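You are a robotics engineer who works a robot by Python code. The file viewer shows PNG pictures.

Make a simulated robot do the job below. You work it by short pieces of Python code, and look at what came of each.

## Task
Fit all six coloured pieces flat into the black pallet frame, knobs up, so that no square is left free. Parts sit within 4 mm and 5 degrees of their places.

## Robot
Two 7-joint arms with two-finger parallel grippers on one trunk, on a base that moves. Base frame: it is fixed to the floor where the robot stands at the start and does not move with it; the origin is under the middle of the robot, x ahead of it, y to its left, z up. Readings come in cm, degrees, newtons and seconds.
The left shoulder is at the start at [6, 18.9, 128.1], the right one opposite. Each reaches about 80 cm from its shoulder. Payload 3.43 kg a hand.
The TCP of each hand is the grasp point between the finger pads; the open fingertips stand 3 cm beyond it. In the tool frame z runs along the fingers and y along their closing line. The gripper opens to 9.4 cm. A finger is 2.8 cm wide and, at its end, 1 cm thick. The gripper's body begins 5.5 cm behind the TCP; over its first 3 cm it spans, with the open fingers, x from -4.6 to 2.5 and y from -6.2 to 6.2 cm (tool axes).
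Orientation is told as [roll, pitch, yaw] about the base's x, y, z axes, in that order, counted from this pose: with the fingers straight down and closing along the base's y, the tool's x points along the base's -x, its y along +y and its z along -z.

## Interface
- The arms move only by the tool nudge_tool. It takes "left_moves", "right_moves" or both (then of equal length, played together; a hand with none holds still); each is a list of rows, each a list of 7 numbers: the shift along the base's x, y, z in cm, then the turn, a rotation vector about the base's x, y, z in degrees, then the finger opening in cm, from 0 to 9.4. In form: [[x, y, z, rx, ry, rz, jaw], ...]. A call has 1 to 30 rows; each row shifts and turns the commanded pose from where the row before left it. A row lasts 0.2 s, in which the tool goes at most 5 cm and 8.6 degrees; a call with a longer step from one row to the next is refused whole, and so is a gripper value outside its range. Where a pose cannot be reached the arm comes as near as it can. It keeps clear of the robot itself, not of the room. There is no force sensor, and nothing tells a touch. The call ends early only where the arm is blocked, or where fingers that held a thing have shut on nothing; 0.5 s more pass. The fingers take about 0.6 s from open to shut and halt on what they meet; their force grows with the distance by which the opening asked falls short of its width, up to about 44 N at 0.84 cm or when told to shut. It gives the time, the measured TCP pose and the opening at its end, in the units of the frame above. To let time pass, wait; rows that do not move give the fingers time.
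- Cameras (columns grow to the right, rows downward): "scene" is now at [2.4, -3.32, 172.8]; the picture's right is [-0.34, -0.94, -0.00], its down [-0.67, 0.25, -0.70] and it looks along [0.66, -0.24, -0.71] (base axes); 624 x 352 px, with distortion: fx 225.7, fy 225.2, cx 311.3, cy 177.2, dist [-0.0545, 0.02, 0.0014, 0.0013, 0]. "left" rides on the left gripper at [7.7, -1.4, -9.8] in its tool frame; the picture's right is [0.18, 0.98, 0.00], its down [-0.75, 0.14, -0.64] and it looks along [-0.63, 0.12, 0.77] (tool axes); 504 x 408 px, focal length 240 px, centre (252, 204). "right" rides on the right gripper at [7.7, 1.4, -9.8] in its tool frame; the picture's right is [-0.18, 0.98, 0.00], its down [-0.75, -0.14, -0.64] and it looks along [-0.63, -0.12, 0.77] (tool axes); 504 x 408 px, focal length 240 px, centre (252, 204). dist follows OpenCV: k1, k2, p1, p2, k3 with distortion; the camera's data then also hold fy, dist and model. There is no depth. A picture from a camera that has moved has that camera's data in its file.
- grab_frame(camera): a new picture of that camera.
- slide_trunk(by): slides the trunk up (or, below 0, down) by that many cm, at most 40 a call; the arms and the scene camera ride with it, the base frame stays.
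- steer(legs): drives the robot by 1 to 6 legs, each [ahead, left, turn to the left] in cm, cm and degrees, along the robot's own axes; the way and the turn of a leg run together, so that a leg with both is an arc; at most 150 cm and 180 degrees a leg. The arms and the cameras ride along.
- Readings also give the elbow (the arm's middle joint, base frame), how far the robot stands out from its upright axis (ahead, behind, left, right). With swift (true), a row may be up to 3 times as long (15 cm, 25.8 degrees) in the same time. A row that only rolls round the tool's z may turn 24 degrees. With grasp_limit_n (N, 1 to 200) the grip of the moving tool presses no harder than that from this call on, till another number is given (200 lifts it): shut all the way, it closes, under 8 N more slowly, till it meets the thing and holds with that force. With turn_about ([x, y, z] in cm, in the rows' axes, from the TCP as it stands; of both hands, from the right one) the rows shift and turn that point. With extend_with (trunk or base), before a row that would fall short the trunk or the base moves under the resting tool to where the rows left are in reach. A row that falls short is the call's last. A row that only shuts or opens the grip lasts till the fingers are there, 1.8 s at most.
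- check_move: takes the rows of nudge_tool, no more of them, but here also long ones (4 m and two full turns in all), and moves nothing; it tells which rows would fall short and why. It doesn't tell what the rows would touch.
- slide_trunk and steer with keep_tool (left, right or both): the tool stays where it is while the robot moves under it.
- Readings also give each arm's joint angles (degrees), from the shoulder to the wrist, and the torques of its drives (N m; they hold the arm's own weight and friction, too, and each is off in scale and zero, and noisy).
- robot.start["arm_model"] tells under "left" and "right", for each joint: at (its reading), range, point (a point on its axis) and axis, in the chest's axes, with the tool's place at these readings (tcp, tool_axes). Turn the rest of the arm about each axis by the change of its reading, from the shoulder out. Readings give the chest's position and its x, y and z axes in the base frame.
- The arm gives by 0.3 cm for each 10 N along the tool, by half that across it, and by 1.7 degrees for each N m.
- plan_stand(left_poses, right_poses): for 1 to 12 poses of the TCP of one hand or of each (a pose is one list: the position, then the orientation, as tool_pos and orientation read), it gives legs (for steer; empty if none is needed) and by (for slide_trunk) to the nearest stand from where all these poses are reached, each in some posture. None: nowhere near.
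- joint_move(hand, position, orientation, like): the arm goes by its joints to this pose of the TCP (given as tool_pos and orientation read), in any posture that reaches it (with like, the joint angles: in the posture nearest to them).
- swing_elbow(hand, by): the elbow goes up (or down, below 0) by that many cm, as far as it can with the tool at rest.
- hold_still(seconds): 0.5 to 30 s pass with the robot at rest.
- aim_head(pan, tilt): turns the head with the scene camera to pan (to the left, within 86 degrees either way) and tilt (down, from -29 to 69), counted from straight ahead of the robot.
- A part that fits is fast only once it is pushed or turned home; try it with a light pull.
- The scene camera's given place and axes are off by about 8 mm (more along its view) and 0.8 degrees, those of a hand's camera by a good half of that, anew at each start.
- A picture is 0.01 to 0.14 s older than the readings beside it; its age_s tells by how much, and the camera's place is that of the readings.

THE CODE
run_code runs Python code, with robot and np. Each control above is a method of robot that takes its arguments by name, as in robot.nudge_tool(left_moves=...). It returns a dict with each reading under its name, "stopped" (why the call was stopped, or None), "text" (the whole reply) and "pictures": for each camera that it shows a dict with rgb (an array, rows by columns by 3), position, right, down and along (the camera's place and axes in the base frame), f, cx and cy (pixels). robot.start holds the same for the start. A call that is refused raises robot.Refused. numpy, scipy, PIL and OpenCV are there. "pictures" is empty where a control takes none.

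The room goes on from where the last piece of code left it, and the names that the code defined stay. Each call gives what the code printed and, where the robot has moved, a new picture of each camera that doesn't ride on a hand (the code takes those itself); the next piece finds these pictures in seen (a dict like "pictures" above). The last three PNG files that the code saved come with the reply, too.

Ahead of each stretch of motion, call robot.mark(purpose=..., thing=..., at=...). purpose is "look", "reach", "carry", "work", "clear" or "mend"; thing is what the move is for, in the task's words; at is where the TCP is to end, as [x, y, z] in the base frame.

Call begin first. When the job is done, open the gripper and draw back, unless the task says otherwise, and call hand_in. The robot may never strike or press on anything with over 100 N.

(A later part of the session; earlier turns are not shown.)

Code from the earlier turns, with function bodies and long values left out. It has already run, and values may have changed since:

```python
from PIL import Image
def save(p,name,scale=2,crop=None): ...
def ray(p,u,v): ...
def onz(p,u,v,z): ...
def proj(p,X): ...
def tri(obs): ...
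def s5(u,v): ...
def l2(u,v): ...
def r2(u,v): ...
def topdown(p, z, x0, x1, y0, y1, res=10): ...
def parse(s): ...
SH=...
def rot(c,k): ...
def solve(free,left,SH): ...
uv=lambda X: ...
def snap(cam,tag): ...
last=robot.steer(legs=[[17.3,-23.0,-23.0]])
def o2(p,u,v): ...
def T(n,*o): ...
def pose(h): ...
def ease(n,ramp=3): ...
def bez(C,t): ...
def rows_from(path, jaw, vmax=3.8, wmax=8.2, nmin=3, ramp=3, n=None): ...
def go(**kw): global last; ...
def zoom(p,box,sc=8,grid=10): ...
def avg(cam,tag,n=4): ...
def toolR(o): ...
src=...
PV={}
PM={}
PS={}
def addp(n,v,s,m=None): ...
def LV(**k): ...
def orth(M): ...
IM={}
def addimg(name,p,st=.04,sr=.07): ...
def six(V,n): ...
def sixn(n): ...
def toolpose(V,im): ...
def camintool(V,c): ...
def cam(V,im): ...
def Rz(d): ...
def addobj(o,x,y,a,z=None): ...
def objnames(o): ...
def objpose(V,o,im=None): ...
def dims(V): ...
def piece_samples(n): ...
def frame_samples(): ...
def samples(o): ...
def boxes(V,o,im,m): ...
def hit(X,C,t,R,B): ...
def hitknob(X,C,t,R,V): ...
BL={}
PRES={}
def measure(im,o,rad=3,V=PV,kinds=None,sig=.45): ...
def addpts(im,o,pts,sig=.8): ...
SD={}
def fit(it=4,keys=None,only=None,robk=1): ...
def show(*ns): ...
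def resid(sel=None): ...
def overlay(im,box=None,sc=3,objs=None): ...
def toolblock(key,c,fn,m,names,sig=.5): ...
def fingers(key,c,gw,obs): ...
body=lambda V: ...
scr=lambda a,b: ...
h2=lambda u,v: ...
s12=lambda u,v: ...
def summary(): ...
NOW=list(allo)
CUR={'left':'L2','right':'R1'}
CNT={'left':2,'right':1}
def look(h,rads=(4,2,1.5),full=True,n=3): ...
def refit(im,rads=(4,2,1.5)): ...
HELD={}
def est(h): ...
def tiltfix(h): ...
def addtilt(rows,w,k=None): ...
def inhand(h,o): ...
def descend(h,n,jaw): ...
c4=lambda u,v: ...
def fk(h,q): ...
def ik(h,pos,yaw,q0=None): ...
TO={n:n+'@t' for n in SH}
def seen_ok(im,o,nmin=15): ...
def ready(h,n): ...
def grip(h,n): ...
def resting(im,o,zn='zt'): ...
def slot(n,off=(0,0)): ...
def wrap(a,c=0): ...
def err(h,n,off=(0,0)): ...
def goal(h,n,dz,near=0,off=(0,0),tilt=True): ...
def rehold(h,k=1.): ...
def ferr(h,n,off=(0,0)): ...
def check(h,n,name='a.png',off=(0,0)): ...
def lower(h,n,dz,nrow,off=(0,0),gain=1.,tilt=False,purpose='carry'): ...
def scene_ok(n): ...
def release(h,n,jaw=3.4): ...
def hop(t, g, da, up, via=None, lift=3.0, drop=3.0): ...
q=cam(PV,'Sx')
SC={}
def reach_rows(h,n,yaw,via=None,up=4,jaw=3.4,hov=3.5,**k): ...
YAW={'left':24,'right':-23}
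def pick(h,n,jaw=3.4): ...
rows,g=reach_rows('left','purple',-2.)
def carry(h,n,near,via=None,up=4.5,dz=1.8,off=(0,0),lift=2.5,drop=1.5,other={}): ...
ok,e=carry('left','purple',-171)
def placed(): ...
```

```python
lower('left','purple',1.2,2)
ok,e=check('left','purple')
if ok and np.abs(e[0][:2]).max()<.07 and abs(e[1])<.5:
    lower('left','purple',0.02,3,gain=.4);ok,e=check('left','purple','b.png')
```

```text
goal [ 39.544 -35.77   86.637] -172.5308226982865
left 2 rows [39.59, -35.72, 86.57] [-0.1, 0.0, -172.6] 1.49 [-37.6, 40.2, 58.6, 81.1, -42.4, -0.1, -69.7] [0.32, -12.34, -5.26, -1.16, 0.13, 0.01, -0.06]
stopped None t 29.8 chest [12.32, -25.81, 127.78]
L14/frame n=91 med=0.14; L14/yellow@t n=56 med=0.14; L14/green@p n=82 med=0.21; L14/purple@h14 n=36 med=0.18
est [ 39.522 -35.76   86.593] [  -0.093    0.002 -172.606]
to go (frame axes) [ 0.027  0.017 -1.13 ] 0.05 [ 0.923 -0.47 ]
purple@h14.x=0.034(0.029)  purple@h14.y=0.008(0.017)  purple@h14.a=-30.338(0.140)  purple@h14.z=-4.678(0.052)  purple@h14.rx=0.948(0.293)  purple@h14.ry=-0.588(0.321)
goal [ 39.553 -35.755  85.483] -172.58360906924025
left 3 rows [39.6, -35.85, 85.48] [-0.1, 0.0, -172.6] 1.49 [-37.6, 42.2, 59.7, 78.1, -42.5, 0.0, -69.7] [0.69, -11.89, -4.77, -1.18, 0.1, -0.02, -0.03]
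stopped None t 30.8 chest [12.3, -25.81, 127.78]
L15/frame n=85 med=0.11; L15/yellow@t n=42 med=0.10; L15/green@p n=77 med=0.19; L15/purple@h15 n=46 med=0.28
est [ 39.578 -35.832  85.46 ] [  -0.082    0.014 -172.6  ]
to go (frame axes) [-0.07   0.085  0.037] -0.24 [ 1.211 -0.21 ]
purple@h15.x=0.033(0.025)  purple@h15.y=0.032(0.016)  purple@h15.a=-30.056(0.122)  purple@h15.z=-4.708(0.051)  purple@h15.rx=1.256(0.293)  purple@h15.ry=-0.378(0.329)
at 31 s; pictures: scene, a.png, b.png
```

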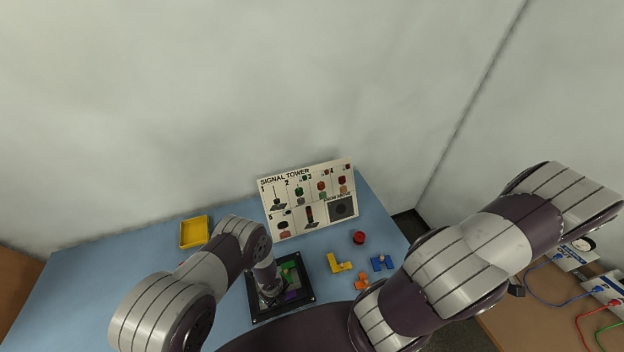

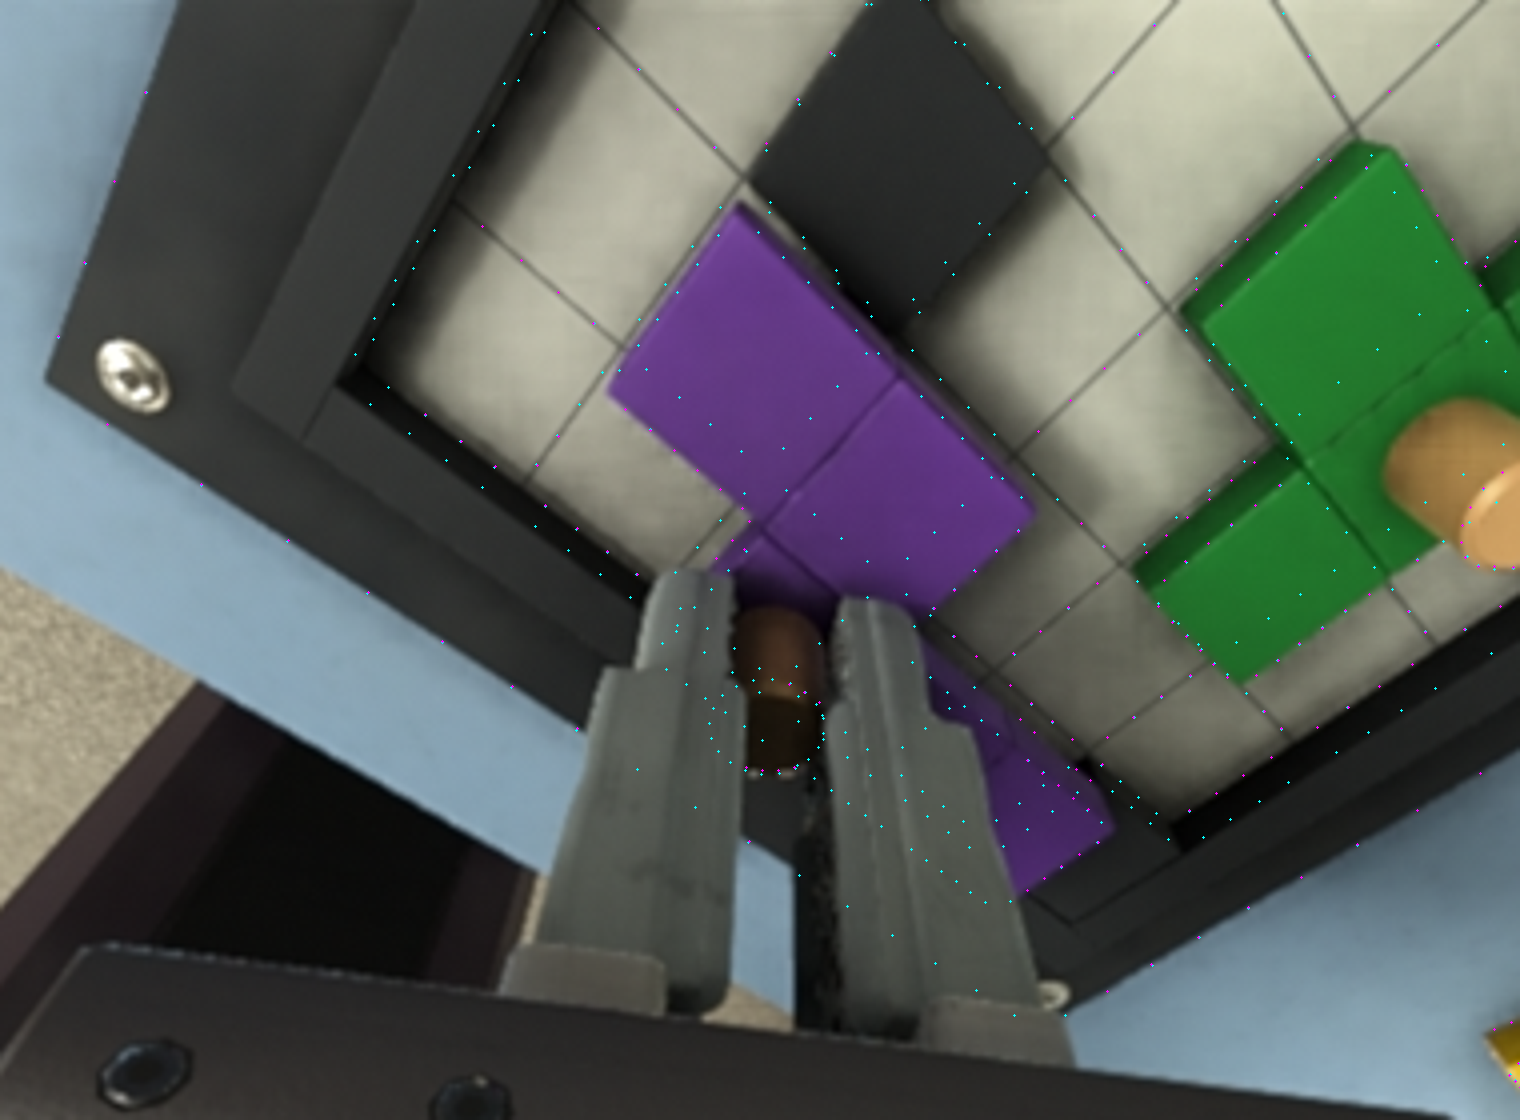

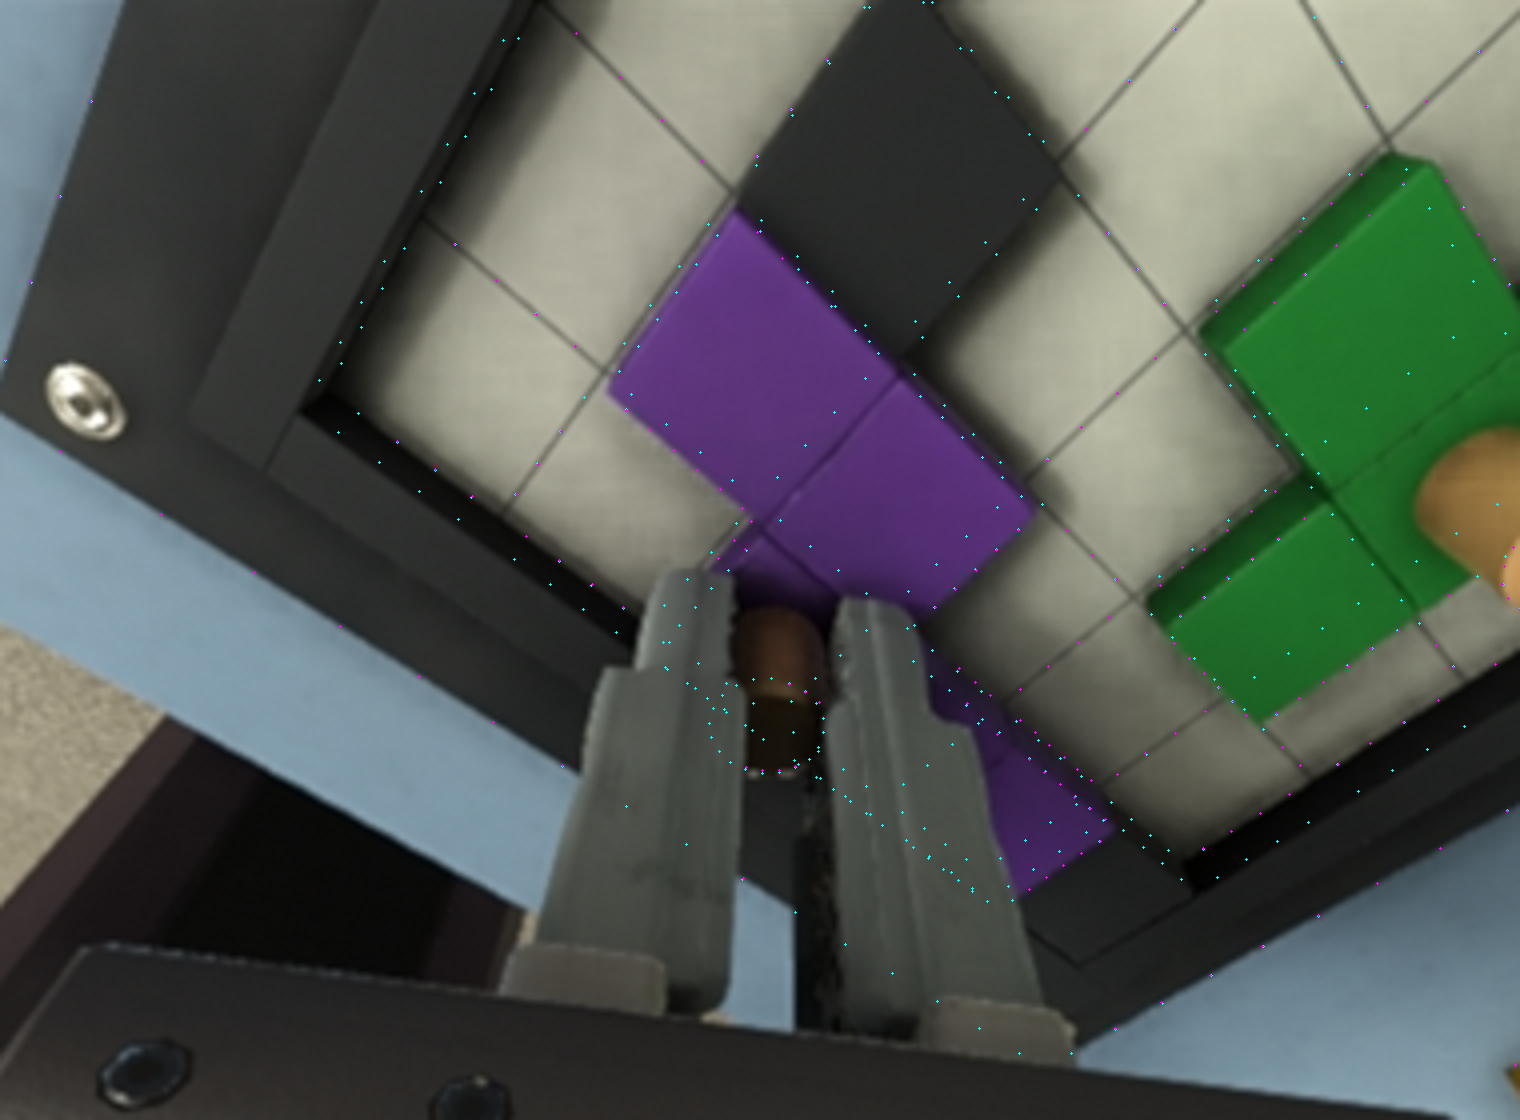

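```python
i0=src.index('def measure');i1=src.index('def addpts')
ms=src[i0:i1].replace("sg=sig*np.where(K=='bot',2.5,np.where(K=='plate',1.5,1))","sg=sig*np.where((K=='bot')|(K=='wbot'),2.5,np.where((K=='plate')|(K=='wtop'),1.5,np.where(((K=='top')|(K=='knob'))&(sw[I]>1),3,1)))")
ms=ms.replace("ok&=~((K=='top')&(sw>.3)&(sw<3))&~((K=='bot')&(sw<3))","ok&=~((K=='top')&(sw>.3)&(sw<2))&~((K=='bot')&(sw<3.5))")
exec(ms)
for n in PV:
    if '@h' in n and n.endswith('.rx'): PM[n]=0;PS[n]=.2
def rehold(h,k=1.):
    o=HELD[h];o2=o.split('@')[0]+'@h'+str(CNT[h]+1);A=objnames(o);Bn=objnames(o2)
    for a,b in zip(A,Bn): addp(b,PV[a],20)
    addp(o2+'.rx',PV[o+'.rx'],.2,0)
    s=np.array([.03,.01,.3,.01,.2,.3])*k
    BL[('link',o2)]=dict(f=lambda V:np.array([V[a]-V[b] for a,b in zip(A,Bn)])/s,sg=1.,names=A+Bn,rob=3)
    NOW[NOW.index(o)]=o2;HELD[h]=o2
for k in BL:
    if k[0]=='link': BL[k]['sg']=.4
for rad in (2,1.5):
    for im in IM:
        if IM[im]['cam']!='scene':
            for o in PRES[im]: measure(im,o,rad)
    fit(2)
summary();placed();print(ferr('left','purple'));show(*objnames(HELD['left']));resid(['L13','L14','L15'])
for im in ('L13','L14','L15'): show(*sixn(im))
for kk in ('line','wtop','wbot','plate'):
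    r=np.concatenate([b['f'](PV)[b['K']==kk] for k,b in BL.items() if len(k)==2 and k[1]=='frame']);print(kk,len(r),np.median(r),np.median(np.abs(r)))
Image.fromarray(overlay('L15',(190,30,370,240),sc=6,objs=[HELD['left']])).save('a.png')
```

```text
left.t0=-0.245(0.026)  left.t1=0.073(0.014)  left.t2=0.243(0.048)  left.r0=0.462(0.033)  left.r1=-0.211(0.051)  left.r2=-0.171(0.050)  left.f=-0.002(0.001)
right.t0=0.975(0.032)  right.t1=-0.566(0.016)  right.t2=-0.594(0.051)  right.r0=-0.186(0.053)  right.r1=-0.368(0.068)  right.r2=-0.339(0.071)  right.f=-0.003(0.002)
p=2.799(0.004)  g=0.057(0.004)  h=1.098(0.014)  kr=0.790(0.005)  kh=2.130(0.011)  cw=0.013(0.011)  hw=0.837(0.037)  gb=0.012(0.016)  PA=10.473(0.025)  PB=11.993(0.027)  SA=9.388(0.053)  SB=10.914(0.049)  sz=0.073(0.080)  pz=-0.101(0.029)
zt=80.000(0.046)  zf=80.768(0.046)  frame.x=44.131(0.015)  frame.y=-39.225(0.015)  frame.a=-22.865(0.057)
green@p [ 0.031 -0.039] 0.23 sd 0.017
(array([-0.071,  0.075, -0.031]), np.float64(-0.19), array([ 0.183, -0.952]))
purple@h15.x=0.032(0.026)  purple@h15.y=0.029(0.016)  purple@h15.a=-30.077(0.162)  purple@h15.z=-4.658(0.048)  purple@h15.rx=0.121(0.128)  purple@h15.ry=-0.987(0.271)
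L13/frame n=94 med=0.11; L13/yellow@t n=63 med=0.27; L13/green@p n=88 med=0.31; L13/purple@h13 n=50 med=0.38; L14/frame n=90 med=0.08; L14/yellow@t n=56 med=0.22; L14/green@p n=82 med=0.35; L14/purple@h14 n=46 med=0.54; L15/frame n=85 med=0.07; L15/yellow@t n=43 med=0.28; L15/green@p n=84 med=0.32; L15/purple@h15 n=54 med=0.46
L13.t0=0.031(0.023)  L13.t1=0.035(0.020)  L13.t2=0.003(0.019)  L13.r0=-0.019(0.048)  L13.r1=0.022(0.061)  L13.r2=-0.022(0.038)
L14.t0=0.008(0.023)  L14.t1=-0.042(0.020)  L14.t2=0.014(0.019)  L14.r0=0.025(0.048)  L14.r1=0.002(0.061)  L14.r2=0.037(0.038)
L15.t0=0.008(0.023)  L15.t1=-0.032(0.020)  L15.t2=-0.026(0.018)  L15.r0=0.032(0.048)  L15.r1=-0.001(0.061)  L15.r2=-0.024(0.038)
line 571 0.025574862481906536 0.05510831060613912
wtop 125 0.05957021925447799 0.14783801249429512
wbot 263 0.10055280526432846 0.3647409268711971
plate 192 -0.006691927125995879 0.11855686902451637
at 31 s; pictures: a.png
```

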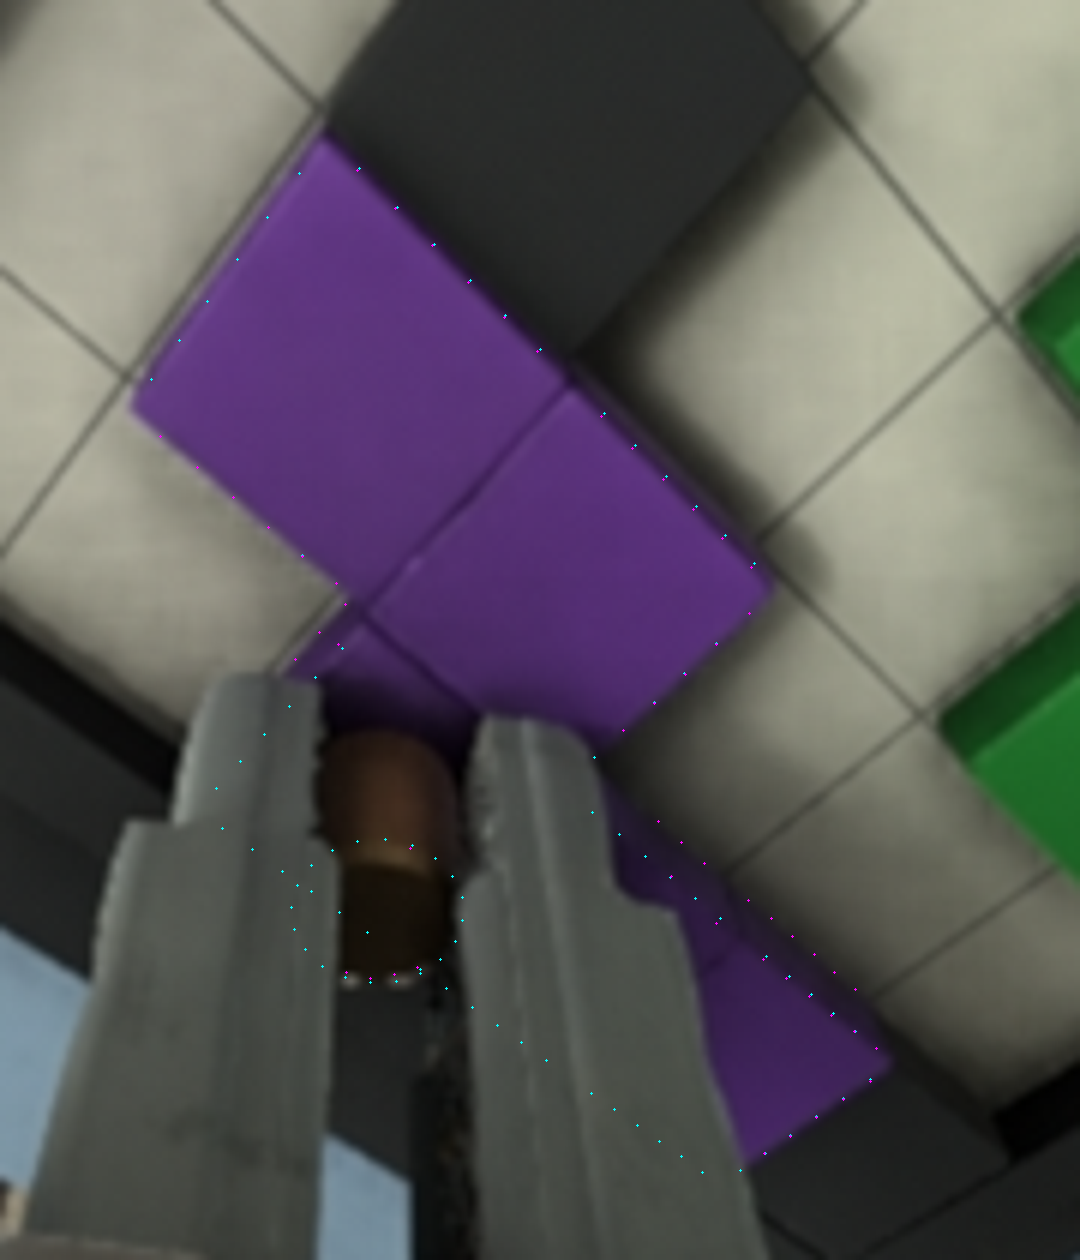

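```python
def centre(h,n,off=(0,0),gain=1.):
    t,e=est(h);g,da,w=goal(h,n,0.02,0,off,False);d=(g-t)*gain
    robot.mark(purpose='work',thing=n+' piece',at=g.round(2).tolist())
    go(**{h+'_moves':[[float(d[0]),float(d[1]),0,0,0,float(da*gain),0.]]})
    return check(h,n,'d.png',off)
ok,e=centre('left','purple',gain=.85)
print('tower base',onz(cam(PV,'L10'),*h2(935,380),80.6),onz(cam(PV,'L0'),*h2(463,361),80.6))
q=cam(PV,'Sx');o_,d_=ray(q,136,302);print('tower top',o_+d_*((np.array([60.5,-2.8])-o_[:2])@d_[:2])/(d_[:2]@d_[:2]))
y0=YAW['left']
rows,g=reach_rows('left','red',-124.,via=(63,-29))
Pth=np.cumsum(np.array(rows)[:,[0,1,2,5]],0)+[*est('left')[0],y0];q0=None
for r in Pth:
    q0,res=ik('left',r[:3],r[3],q0);pts=fk('left',q0)[2]
    seg=np.vstack([np.linspace(pts[i],pts[i+1],15) for i in range(3,6)])
    dist=np.sqrt(np.maximum(0,np.linalg.norm(seg[:,:2]-[60.5,-2.8],axis=1)-2.6)**2+np.maximum(0,seg[:,2]-104)**2).min()
    print(r,'tcp-tower',np.linalg.norm(r[:2]-[60.5,-2.8]).round(1),'arm axis-tower',dist.round(1),q0)
```

```text
left 1 rows [39.61, -35.84, 85.48] [-0.1, 0.0, -172.6] 1.49 [-37.5, 42.2, 59.7, 78.1, -42.5, -0.1, -69.7] [0.43, -11.31, -5.71, -0.96, 0.14, -0.05, 0.0]
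stopped None t 31.0 chest [12.31, -25.8, 127.78]
L16/frame n=85 med=0.08; L16/yellow@t n=43 med=0.27; L16/green@p n=83 med=0.33; L16/purple@h16 n=54 med=0.39
est [ 39.585 -35.811  85.458] [  -0.043    0.005 -172.602]
to go (frame axes) [-0.066  0.076 -0.013] -0.23 [ 0.21  -1.124]
purple@h16.x=0.045(0.026)  purple@h16.y=0.039(0.016)  purple@h16.a=-30.030(0.178)  purple@h16.z=-4.672(0.048)  purple@h16.rx=0.106(0.146)  purple@h16.ry=-1.147(0.301)
tower base [61.288 -1.768 80.6  ] [61.151 -2.705 80.6  ]
tower top [ 60.655  -3.082 101.953]
every row is in reach
[  39.585  -35.811   86.114 -172.727] tcp-tower 39.1 arm axis-tower 36.5 [-37.5  41.7  57.7  80.6 -42.6  -0.  -69.8]
[  39.585  -35.811   87.866 -172.727] tcp-tower 39.1 arm axis-tower 36.5 [-37.5  39.5  54.9  85.6 -42.6  -0.  -69.8]
[  41.138  -35.299   89.829 -171.05 ] tcp-tower 37.8 arm axis-tower 35.2 [-34.4  39.1  48.4  92.5 -43.3  -0.  -70.5]
[  44.119  -34.171   90.603 -167.672] tcp-tower 35.4 arm axis-tower 32.8 [-28.5  42.2  40.5  97.3 -44.6  -0.  -71.8]
[  47.113  -32.894   91.037 -164.123] tcp-tower 32.9 arm axis-tower 30.3 [-22.7  47.1  30.7 102.2 -45.7  -0.  -72.9]
[  50.074  -31.503   91.317 -160.473] tcp-tower 30.5 arm axis-tower 28.0 [-17.3  54.7  16.3 108.9 -46.6  -0.  -73.8]
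[  52.992  -30.007   91.499 -156.741] tcp-tower 28.2 arm axis-tower 25.6 [ -12.2   56.1   13.8  107.5   -0.4    2.6 -121.3]
[  55.861  -28.413   91.608 -152.936] tcp-tower 26.0 arm axis-tower 23.4 [  -7.4   57.3   12.4  104.8    0.     5.6 -122.7]
[  58.674  -26.719   91.652 -149.064] tcp-tower 24.0 arm axis-tower 21.5 [  -3.    58.7   10.8  101.6    0.     8.8 -123.2]
[  61.426  -24.927   91.635 -145.129] tcp-tower 22.1 arm axis-tower 19.6 [   1.1   60.6    9.2   98.     0.    12.1 -123.4]
[  64.108  -23.034   91.55  -141.134] tcp-tower 20.6 arm axis-tower 18.0 [   5.    62.8    7.5   94.     0.    15.7 -123.3]
[  66.708  -21.035   91.383 -137.083] tcp-tower 19.3 arm axis-tower 16.7 [   8.6   65.5    5.7   89.4    0.    19.4 -122.8]
[  69.208  -18.925   91.1   -132.983] tcp-tower 18.3 arm axis-tower 15.8 [  12.    68.6    3.8   84.3    0.    23.2 -122.2]
[  71.572  -16.701   90.611 -128.857] tcp-tower 17.8 arm axis-tower 15.2 [  15.2   72.4    1.8   78.5    0.    27.2 -121.2]
[  73.354  -14.796   89.808 -125.498] tcp-tower 17.6 arm axis-tower 15.0 [  17.8   76.4    0.2   73.     0.    30.4 -120.4]
[  74.022  -13.979   88.648 -124.128] tcp-tower 17.5 arm axis-tower 14.9 [  18.8   79.5   -0.5   69.5    0.    31.5 -120.1]
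[  74.023  -13.978   88.1   -124.126] tcp-tower 17.5 arm axis-tower 15.0 [  18.8   80.4   -0.6   68.7    0.    31.4 -120.1]
at 31 s; pictures: scene, d.png
```

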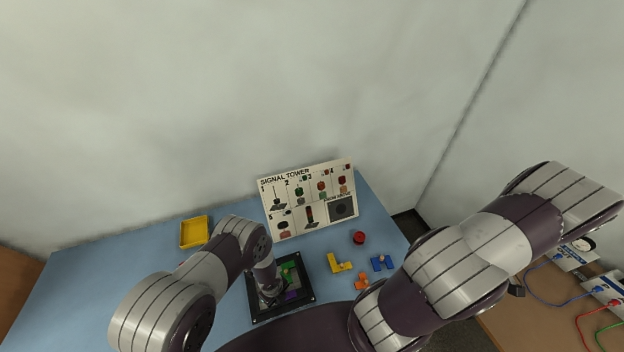

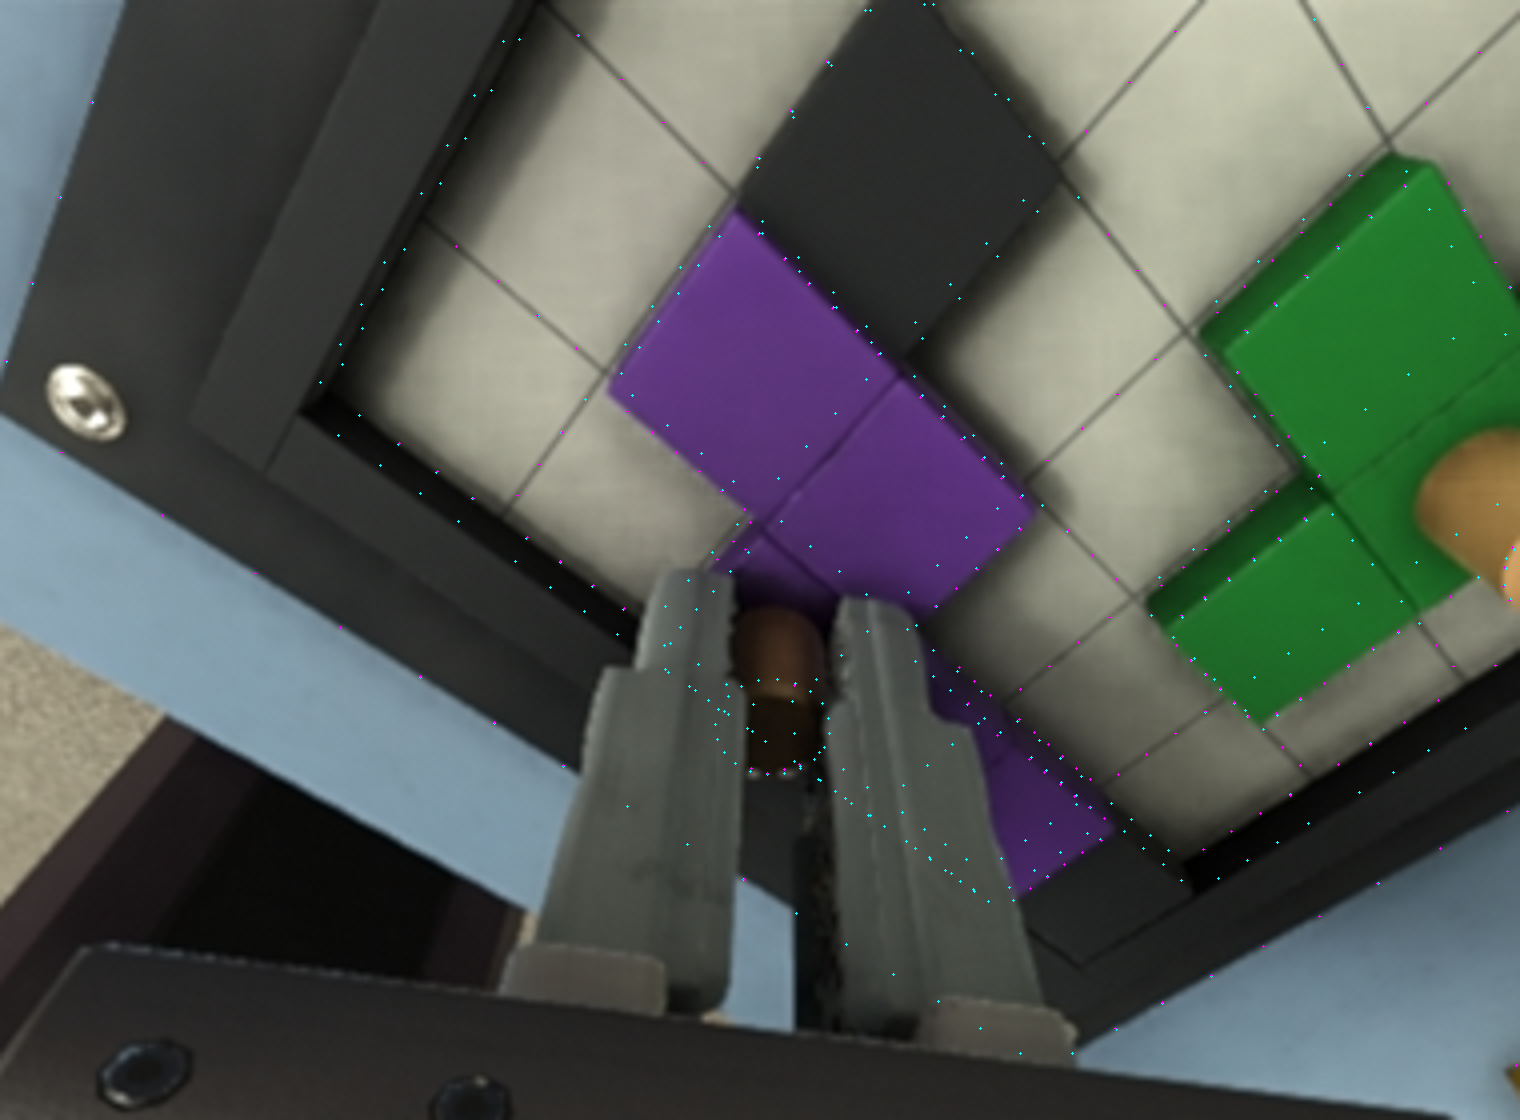

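```python
import time
time.sleep(.6)
ok,e=check('left','purple');print(IM[CUR['left']]['position'],IM['L16']['position'],IM['L15']['position'])
print(robot.grab_frame(camera='left')['text'])
```

```text
L17/frame n=85 med=0.07; L17/yellow@t n=43 med=0.25; L17/green@p n=83 med=0.33; L17/purple@h17 n=54 med=0.36
est [ 39.584 -35.807  85.459] [  -0.041    0.005 -172.598]
to go (frame axes) [-0.059  0.086  0.   ] -0.25 [ 0.213 -1.242]
purple@h17.x=0.055(0.025)  purple@h17.y=0.045(0.016)  purple@h17.a=-30.022(0.178)  purple@h17.z=-4.684(0.048)  purple@h17.rx=0.092(0.149)  purple@h17.ry=-1.264(0.310)
[ 47.04 -33.31  95.2 ] [ 47.04 -33.31  95.2 ] [ 47.03 -33.33  95.21]
taken
at 31 s; pictures: a.png
```

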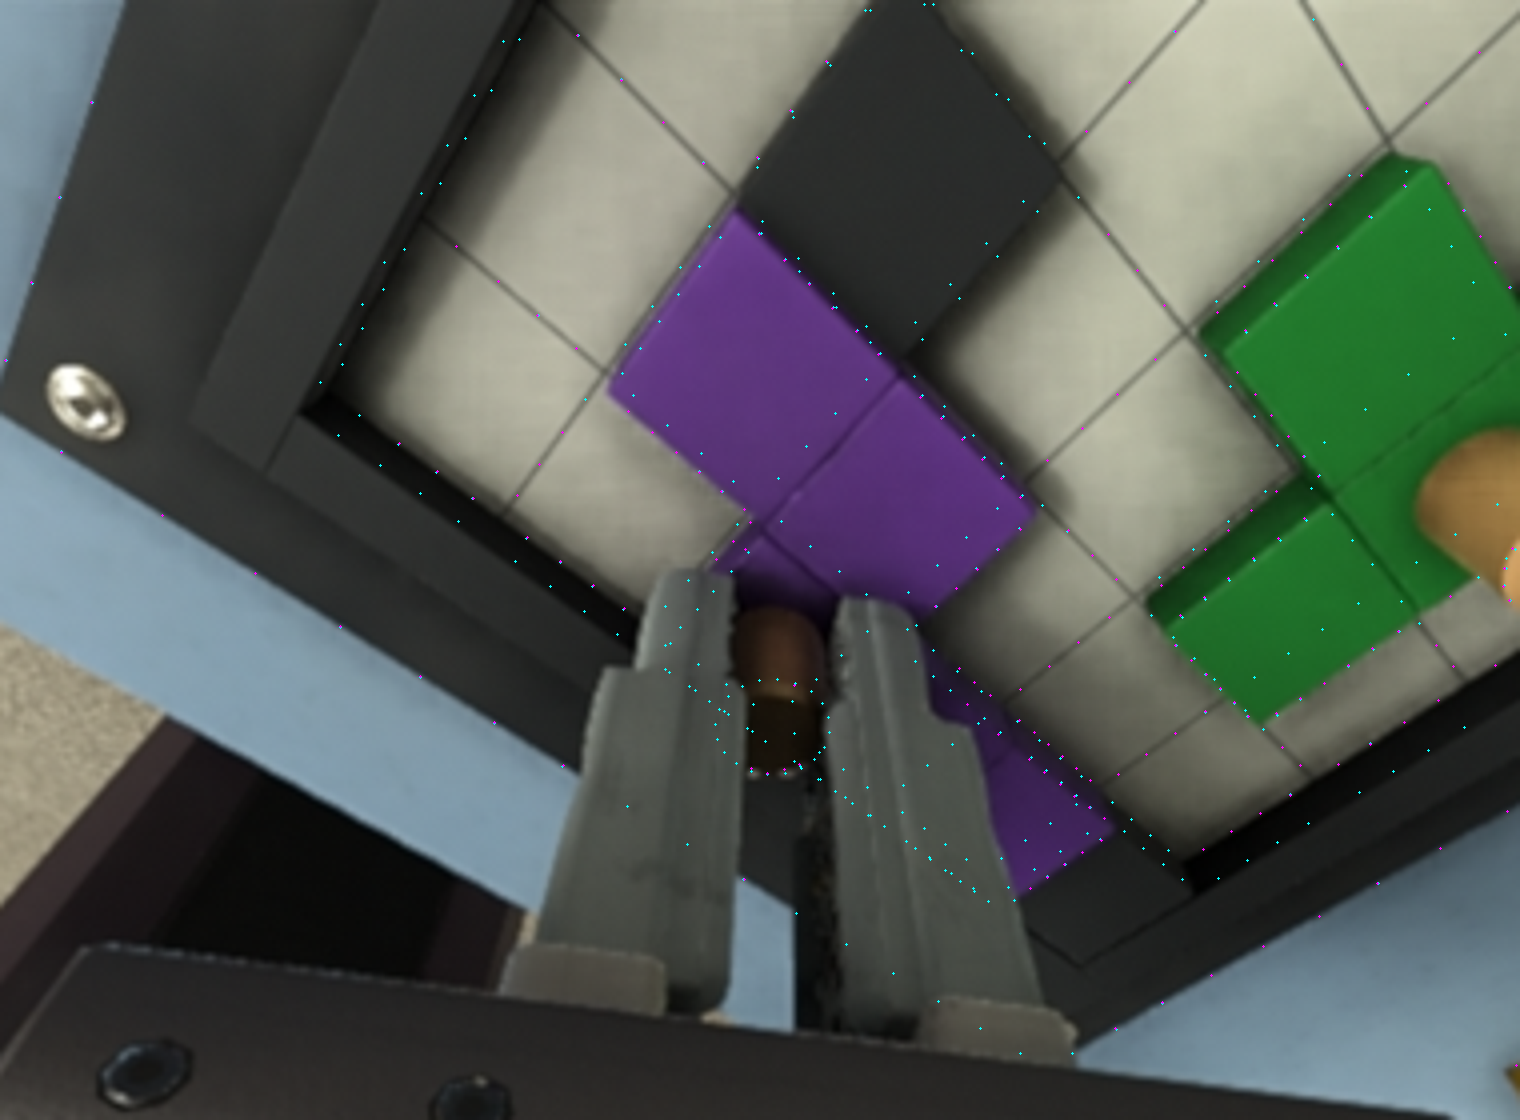

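```python
for k in list(BL):
    if k[0] in ('L16','L17'): del BL[k]
last=robot.hold_still(seconds=0.5);print(last['left_tool_pos'],last['left_orientation'],last['left_joint torques'])
ok,e=check('left','purple')
```

```text
[39.6, -35.84, 85.48] [-0.1, 0.0, -172.6] [0.55, -11.72, -5.16, -0.61, 0.1, -0.02, 0.0]
L18/frame n=85 med=0.07; L18/yellow@t n=43 med=0.25; L18/green@p n=82 med=0.32; L18/purple@h18 n=56 med=0.44
est [ 39.58  -35.806  85.459] [  -0.053    0.004 -172.598]
to go (frame axes) [-0.058  0.074 -0.015] -0.25 [ 0.159 -1.177]
purple@h18.x=0.045(0.028)  purple@h18.y=0.040(0.018)  purple@h18.a=-30.010(0.199)  purple@h18.z=-4.672(0.049)  purple@h18.rx=0.059(0.150)  purple@h18.ry=-1.192(0.351)
at 32 s; pictures: scene, a.png
```

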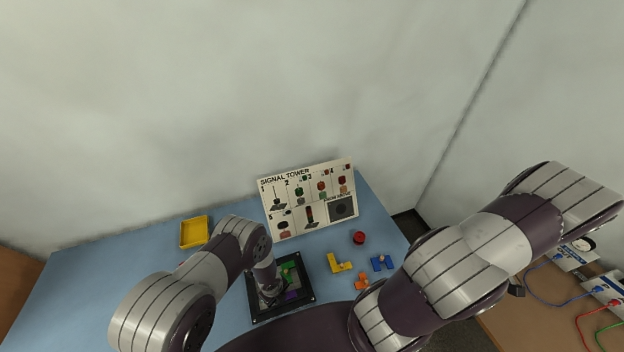

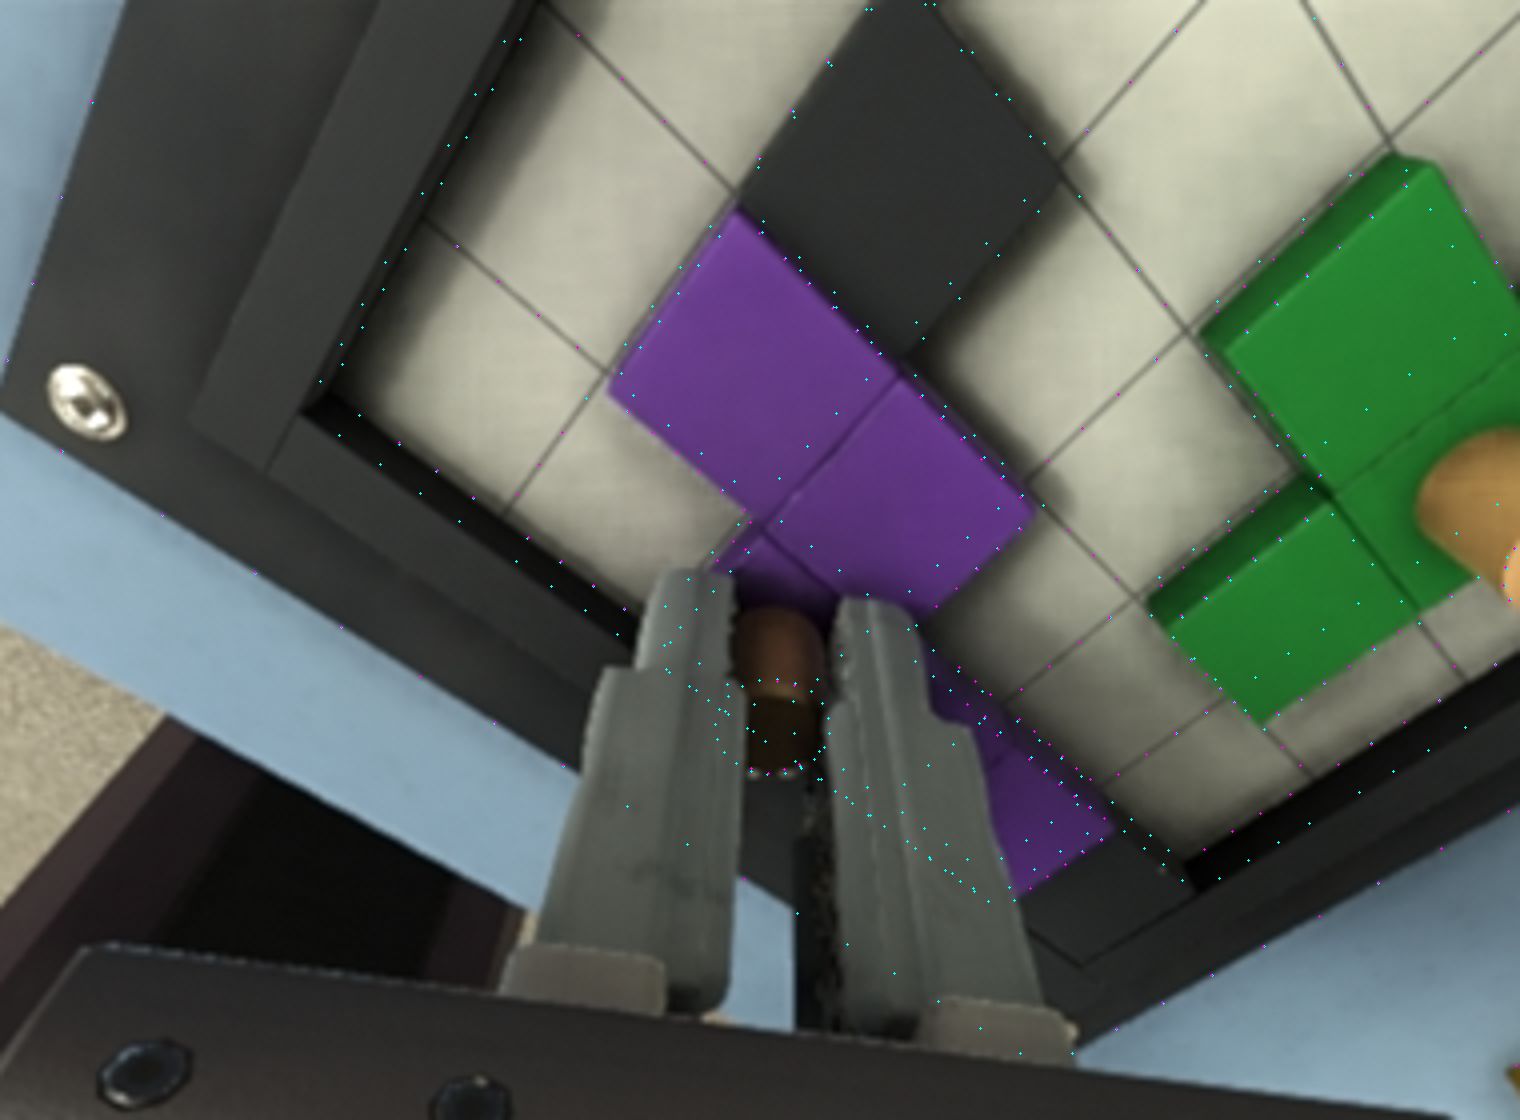

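```python
d=Rz(PV['frame.a'])@np.array([-.06,.055,.08])
go(left_moves=[[float(d[0]),float(d[1]),float(d[2]),0,0,0,0.],[0,0,0,0,0,0,0.],[0,0,0,0,0,0,0.]])
ok,e=check('left','purple')
```

```text
left 3 rows [39.65, -35.81, 85.6] [-0.1, 0.0, -172.6] 1.49 [-37.5, 41.8, 60.1, 78.1, -42.6, 0.0, -69.7] [0.7, -11.86, -4.78, -0.66, 0.07, 0.03, -0.08]
stopped None t 32.2 chest [12.31, -25.8, 127.78]
L19/frame n=86 med=0.06; L19/yellow@t n=46 med=0.33; L19/green@p n=83 med=0.38; L19/purple@h19 n=52 med=0.48
est [ 39.588 -35.741  85.529] [  -0.061    0.029 -172.599]
to go (frame axes) [-0.031  0.012 -0.068] -0.26 [ 0.174 -1.256]
purple@h19.x=0.055(0.027)  purple@h19.y=0.042(0.017)  purple@h19.a=-30.001(0.198)  purple@h19.z=-4.682(0.049)  purple@h19.rx=0.071(0.150)  purple@h19.ry=-1.297(0.328)
at 32 s; pictures: scene, a.png
```

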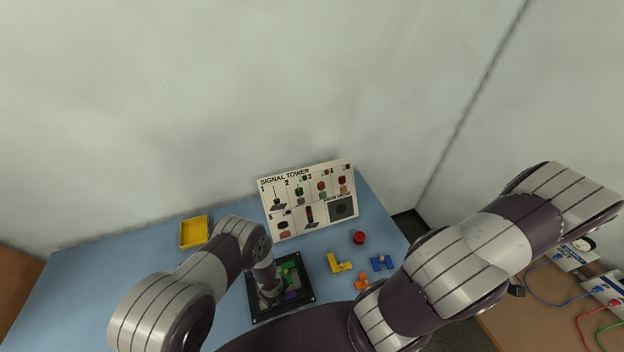

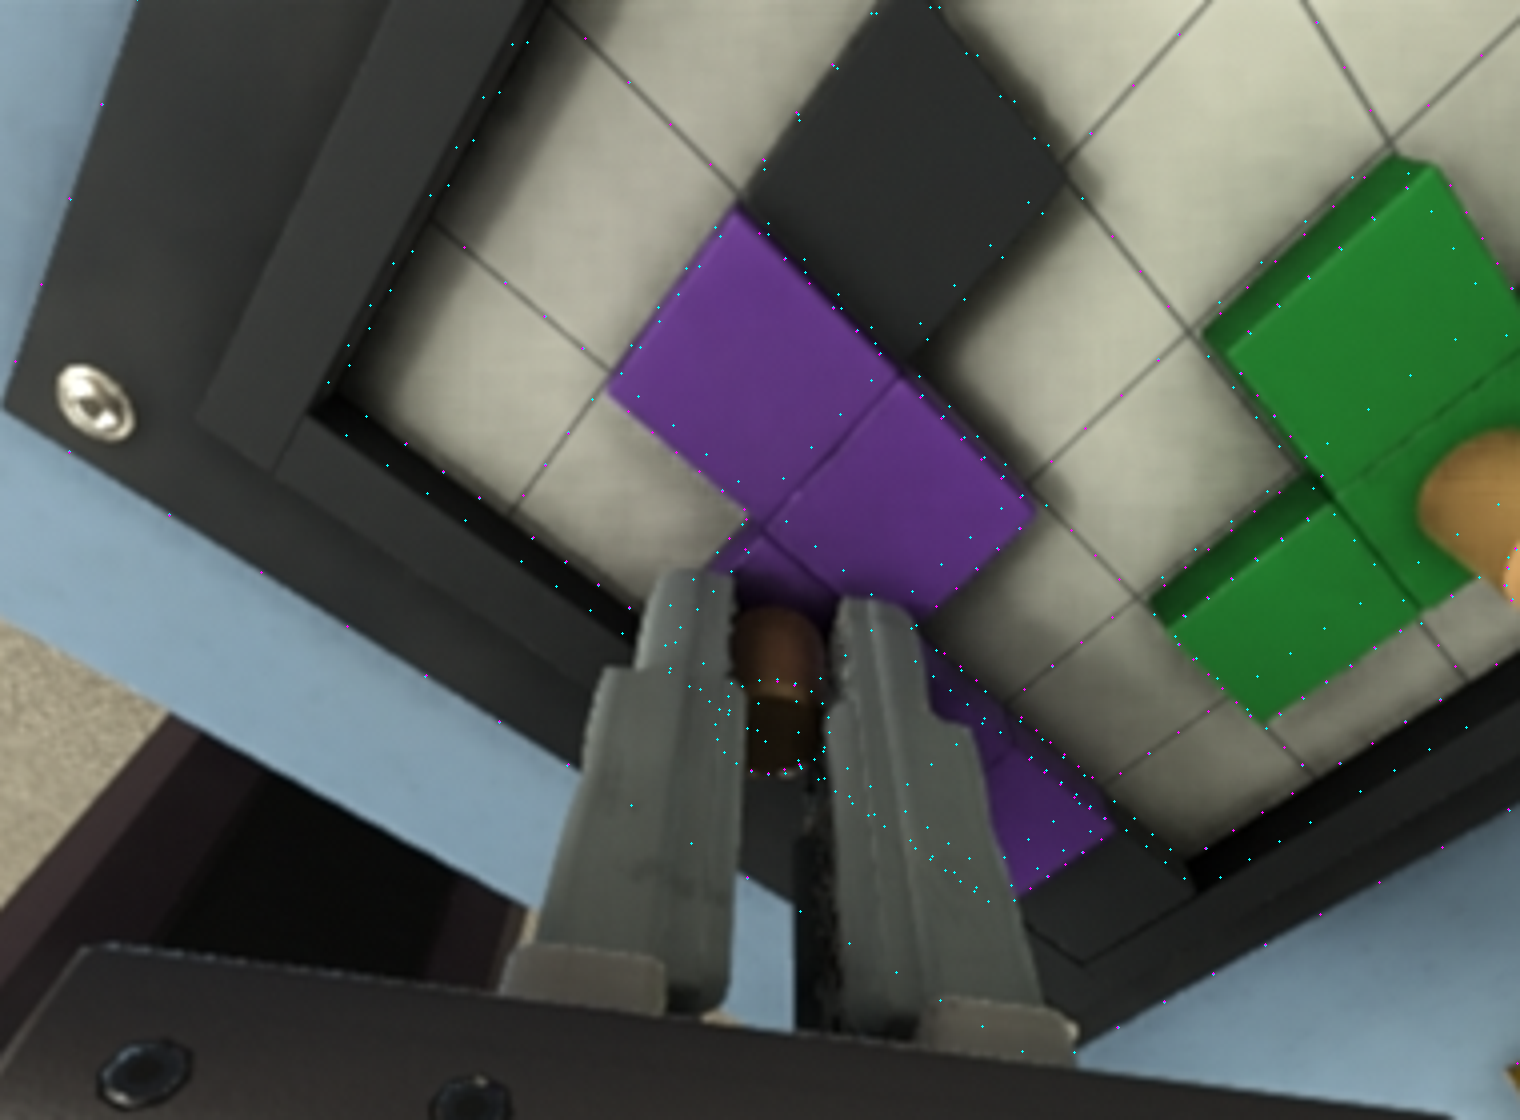

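```python
rows,g=reach_rows('left','red',-124.,via=(64,-29.5))
release('left','purple')
robot.mark(purpose='reach',thing='red piece',at=g.round(2).tolist())
go(left_moves=rows)
print(pick('left','red'))
```

```text
every row is in reach
left 1 rows [39.58, -35.8, 85.51] [-0.1, 0.0, -173.1] 3.38 [-37.6, 41.8, 60.1, 78.1, -42.8, 0.0, -69.9] [0.09, -11.62, -5.22, -0.96, 0.21, 0.06, -0.03]
stopped None t 32.9 chest [12.31, -25.8, 127.78]
left 17 rows [74.02, -13.93, 88.15] [-0.4, 0.2, -124.2] 3.38 [19.0, 88.8, -17.4, 77.6, -0.4, 31.0, -119.9] [0.14, -17.71, -7.64, -3.07, 0.05, -0.08, 0.03]
stopped None t 37.0 chest [12.49, -25.58, 128.01]
L20/red@t n=67 med=0.17
est [ 74.075 -13.77   88.174] [  -0.371    0.188 -124.212] goal [ 74.005 -13.996  84.605]
left 4 rows [73.86, -14.15, 84.69] [0.0, 0.0, -124.4] 3.38 [18.6, 94.2, -16.3, 72.1, -0.1, 29.9, -120.0] [0.16, -17.46, -7.8, -3.35, 0.11, -0.04, -0.03]
stopped None t 38.2 chest [12.49, -25.57, 128.01]
L21/red@t n=74 med=0.23
est [ 73.856 -14.118  84.647] [  -0.02     0.062 -124.322] piece in hand (array([-0.156,  0.073, -4.633]), np.float64(120.17337110047325), array([ 0.02 , -0.062]))
left 1 rows [73.89, -14.16, 84.71] [0.0, 0.0, -124.3] 1.48 [18.6, 94.1, -16.2, 72.1, -0.1, 29.9, -119.9] [-0.08, -17.22, -8.37, -3.67, 0.1, 0.04, -0.03]
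stopped None t 39.7 chest [12.49, -25.57, 128.01]
L22/red@h n=67 med=0.16
red@h.x=-0.121(0.023)  red@h.y=0.016(0.013)  red@h.a=120.028(0.276)  red@h.z=-4.603(0.042)  red@h.rx=0.040(0.352)  red@h.ry=-0.212(0.460)
est [ 73.896 -14.192  84.696] [   0.01     0.066 -124.261]
red@h.x=-0.113(0.020)  red@h.y=0.015(0.013)  red@h.a=120.006(0.250)  red@h.z=-4.621(0.041)  red@h.rx=-0.027(0.231)  red@h.ry=-0.097(0.256)
True
at 40 s; pictures: scene, c.png, a.png, b.png
```

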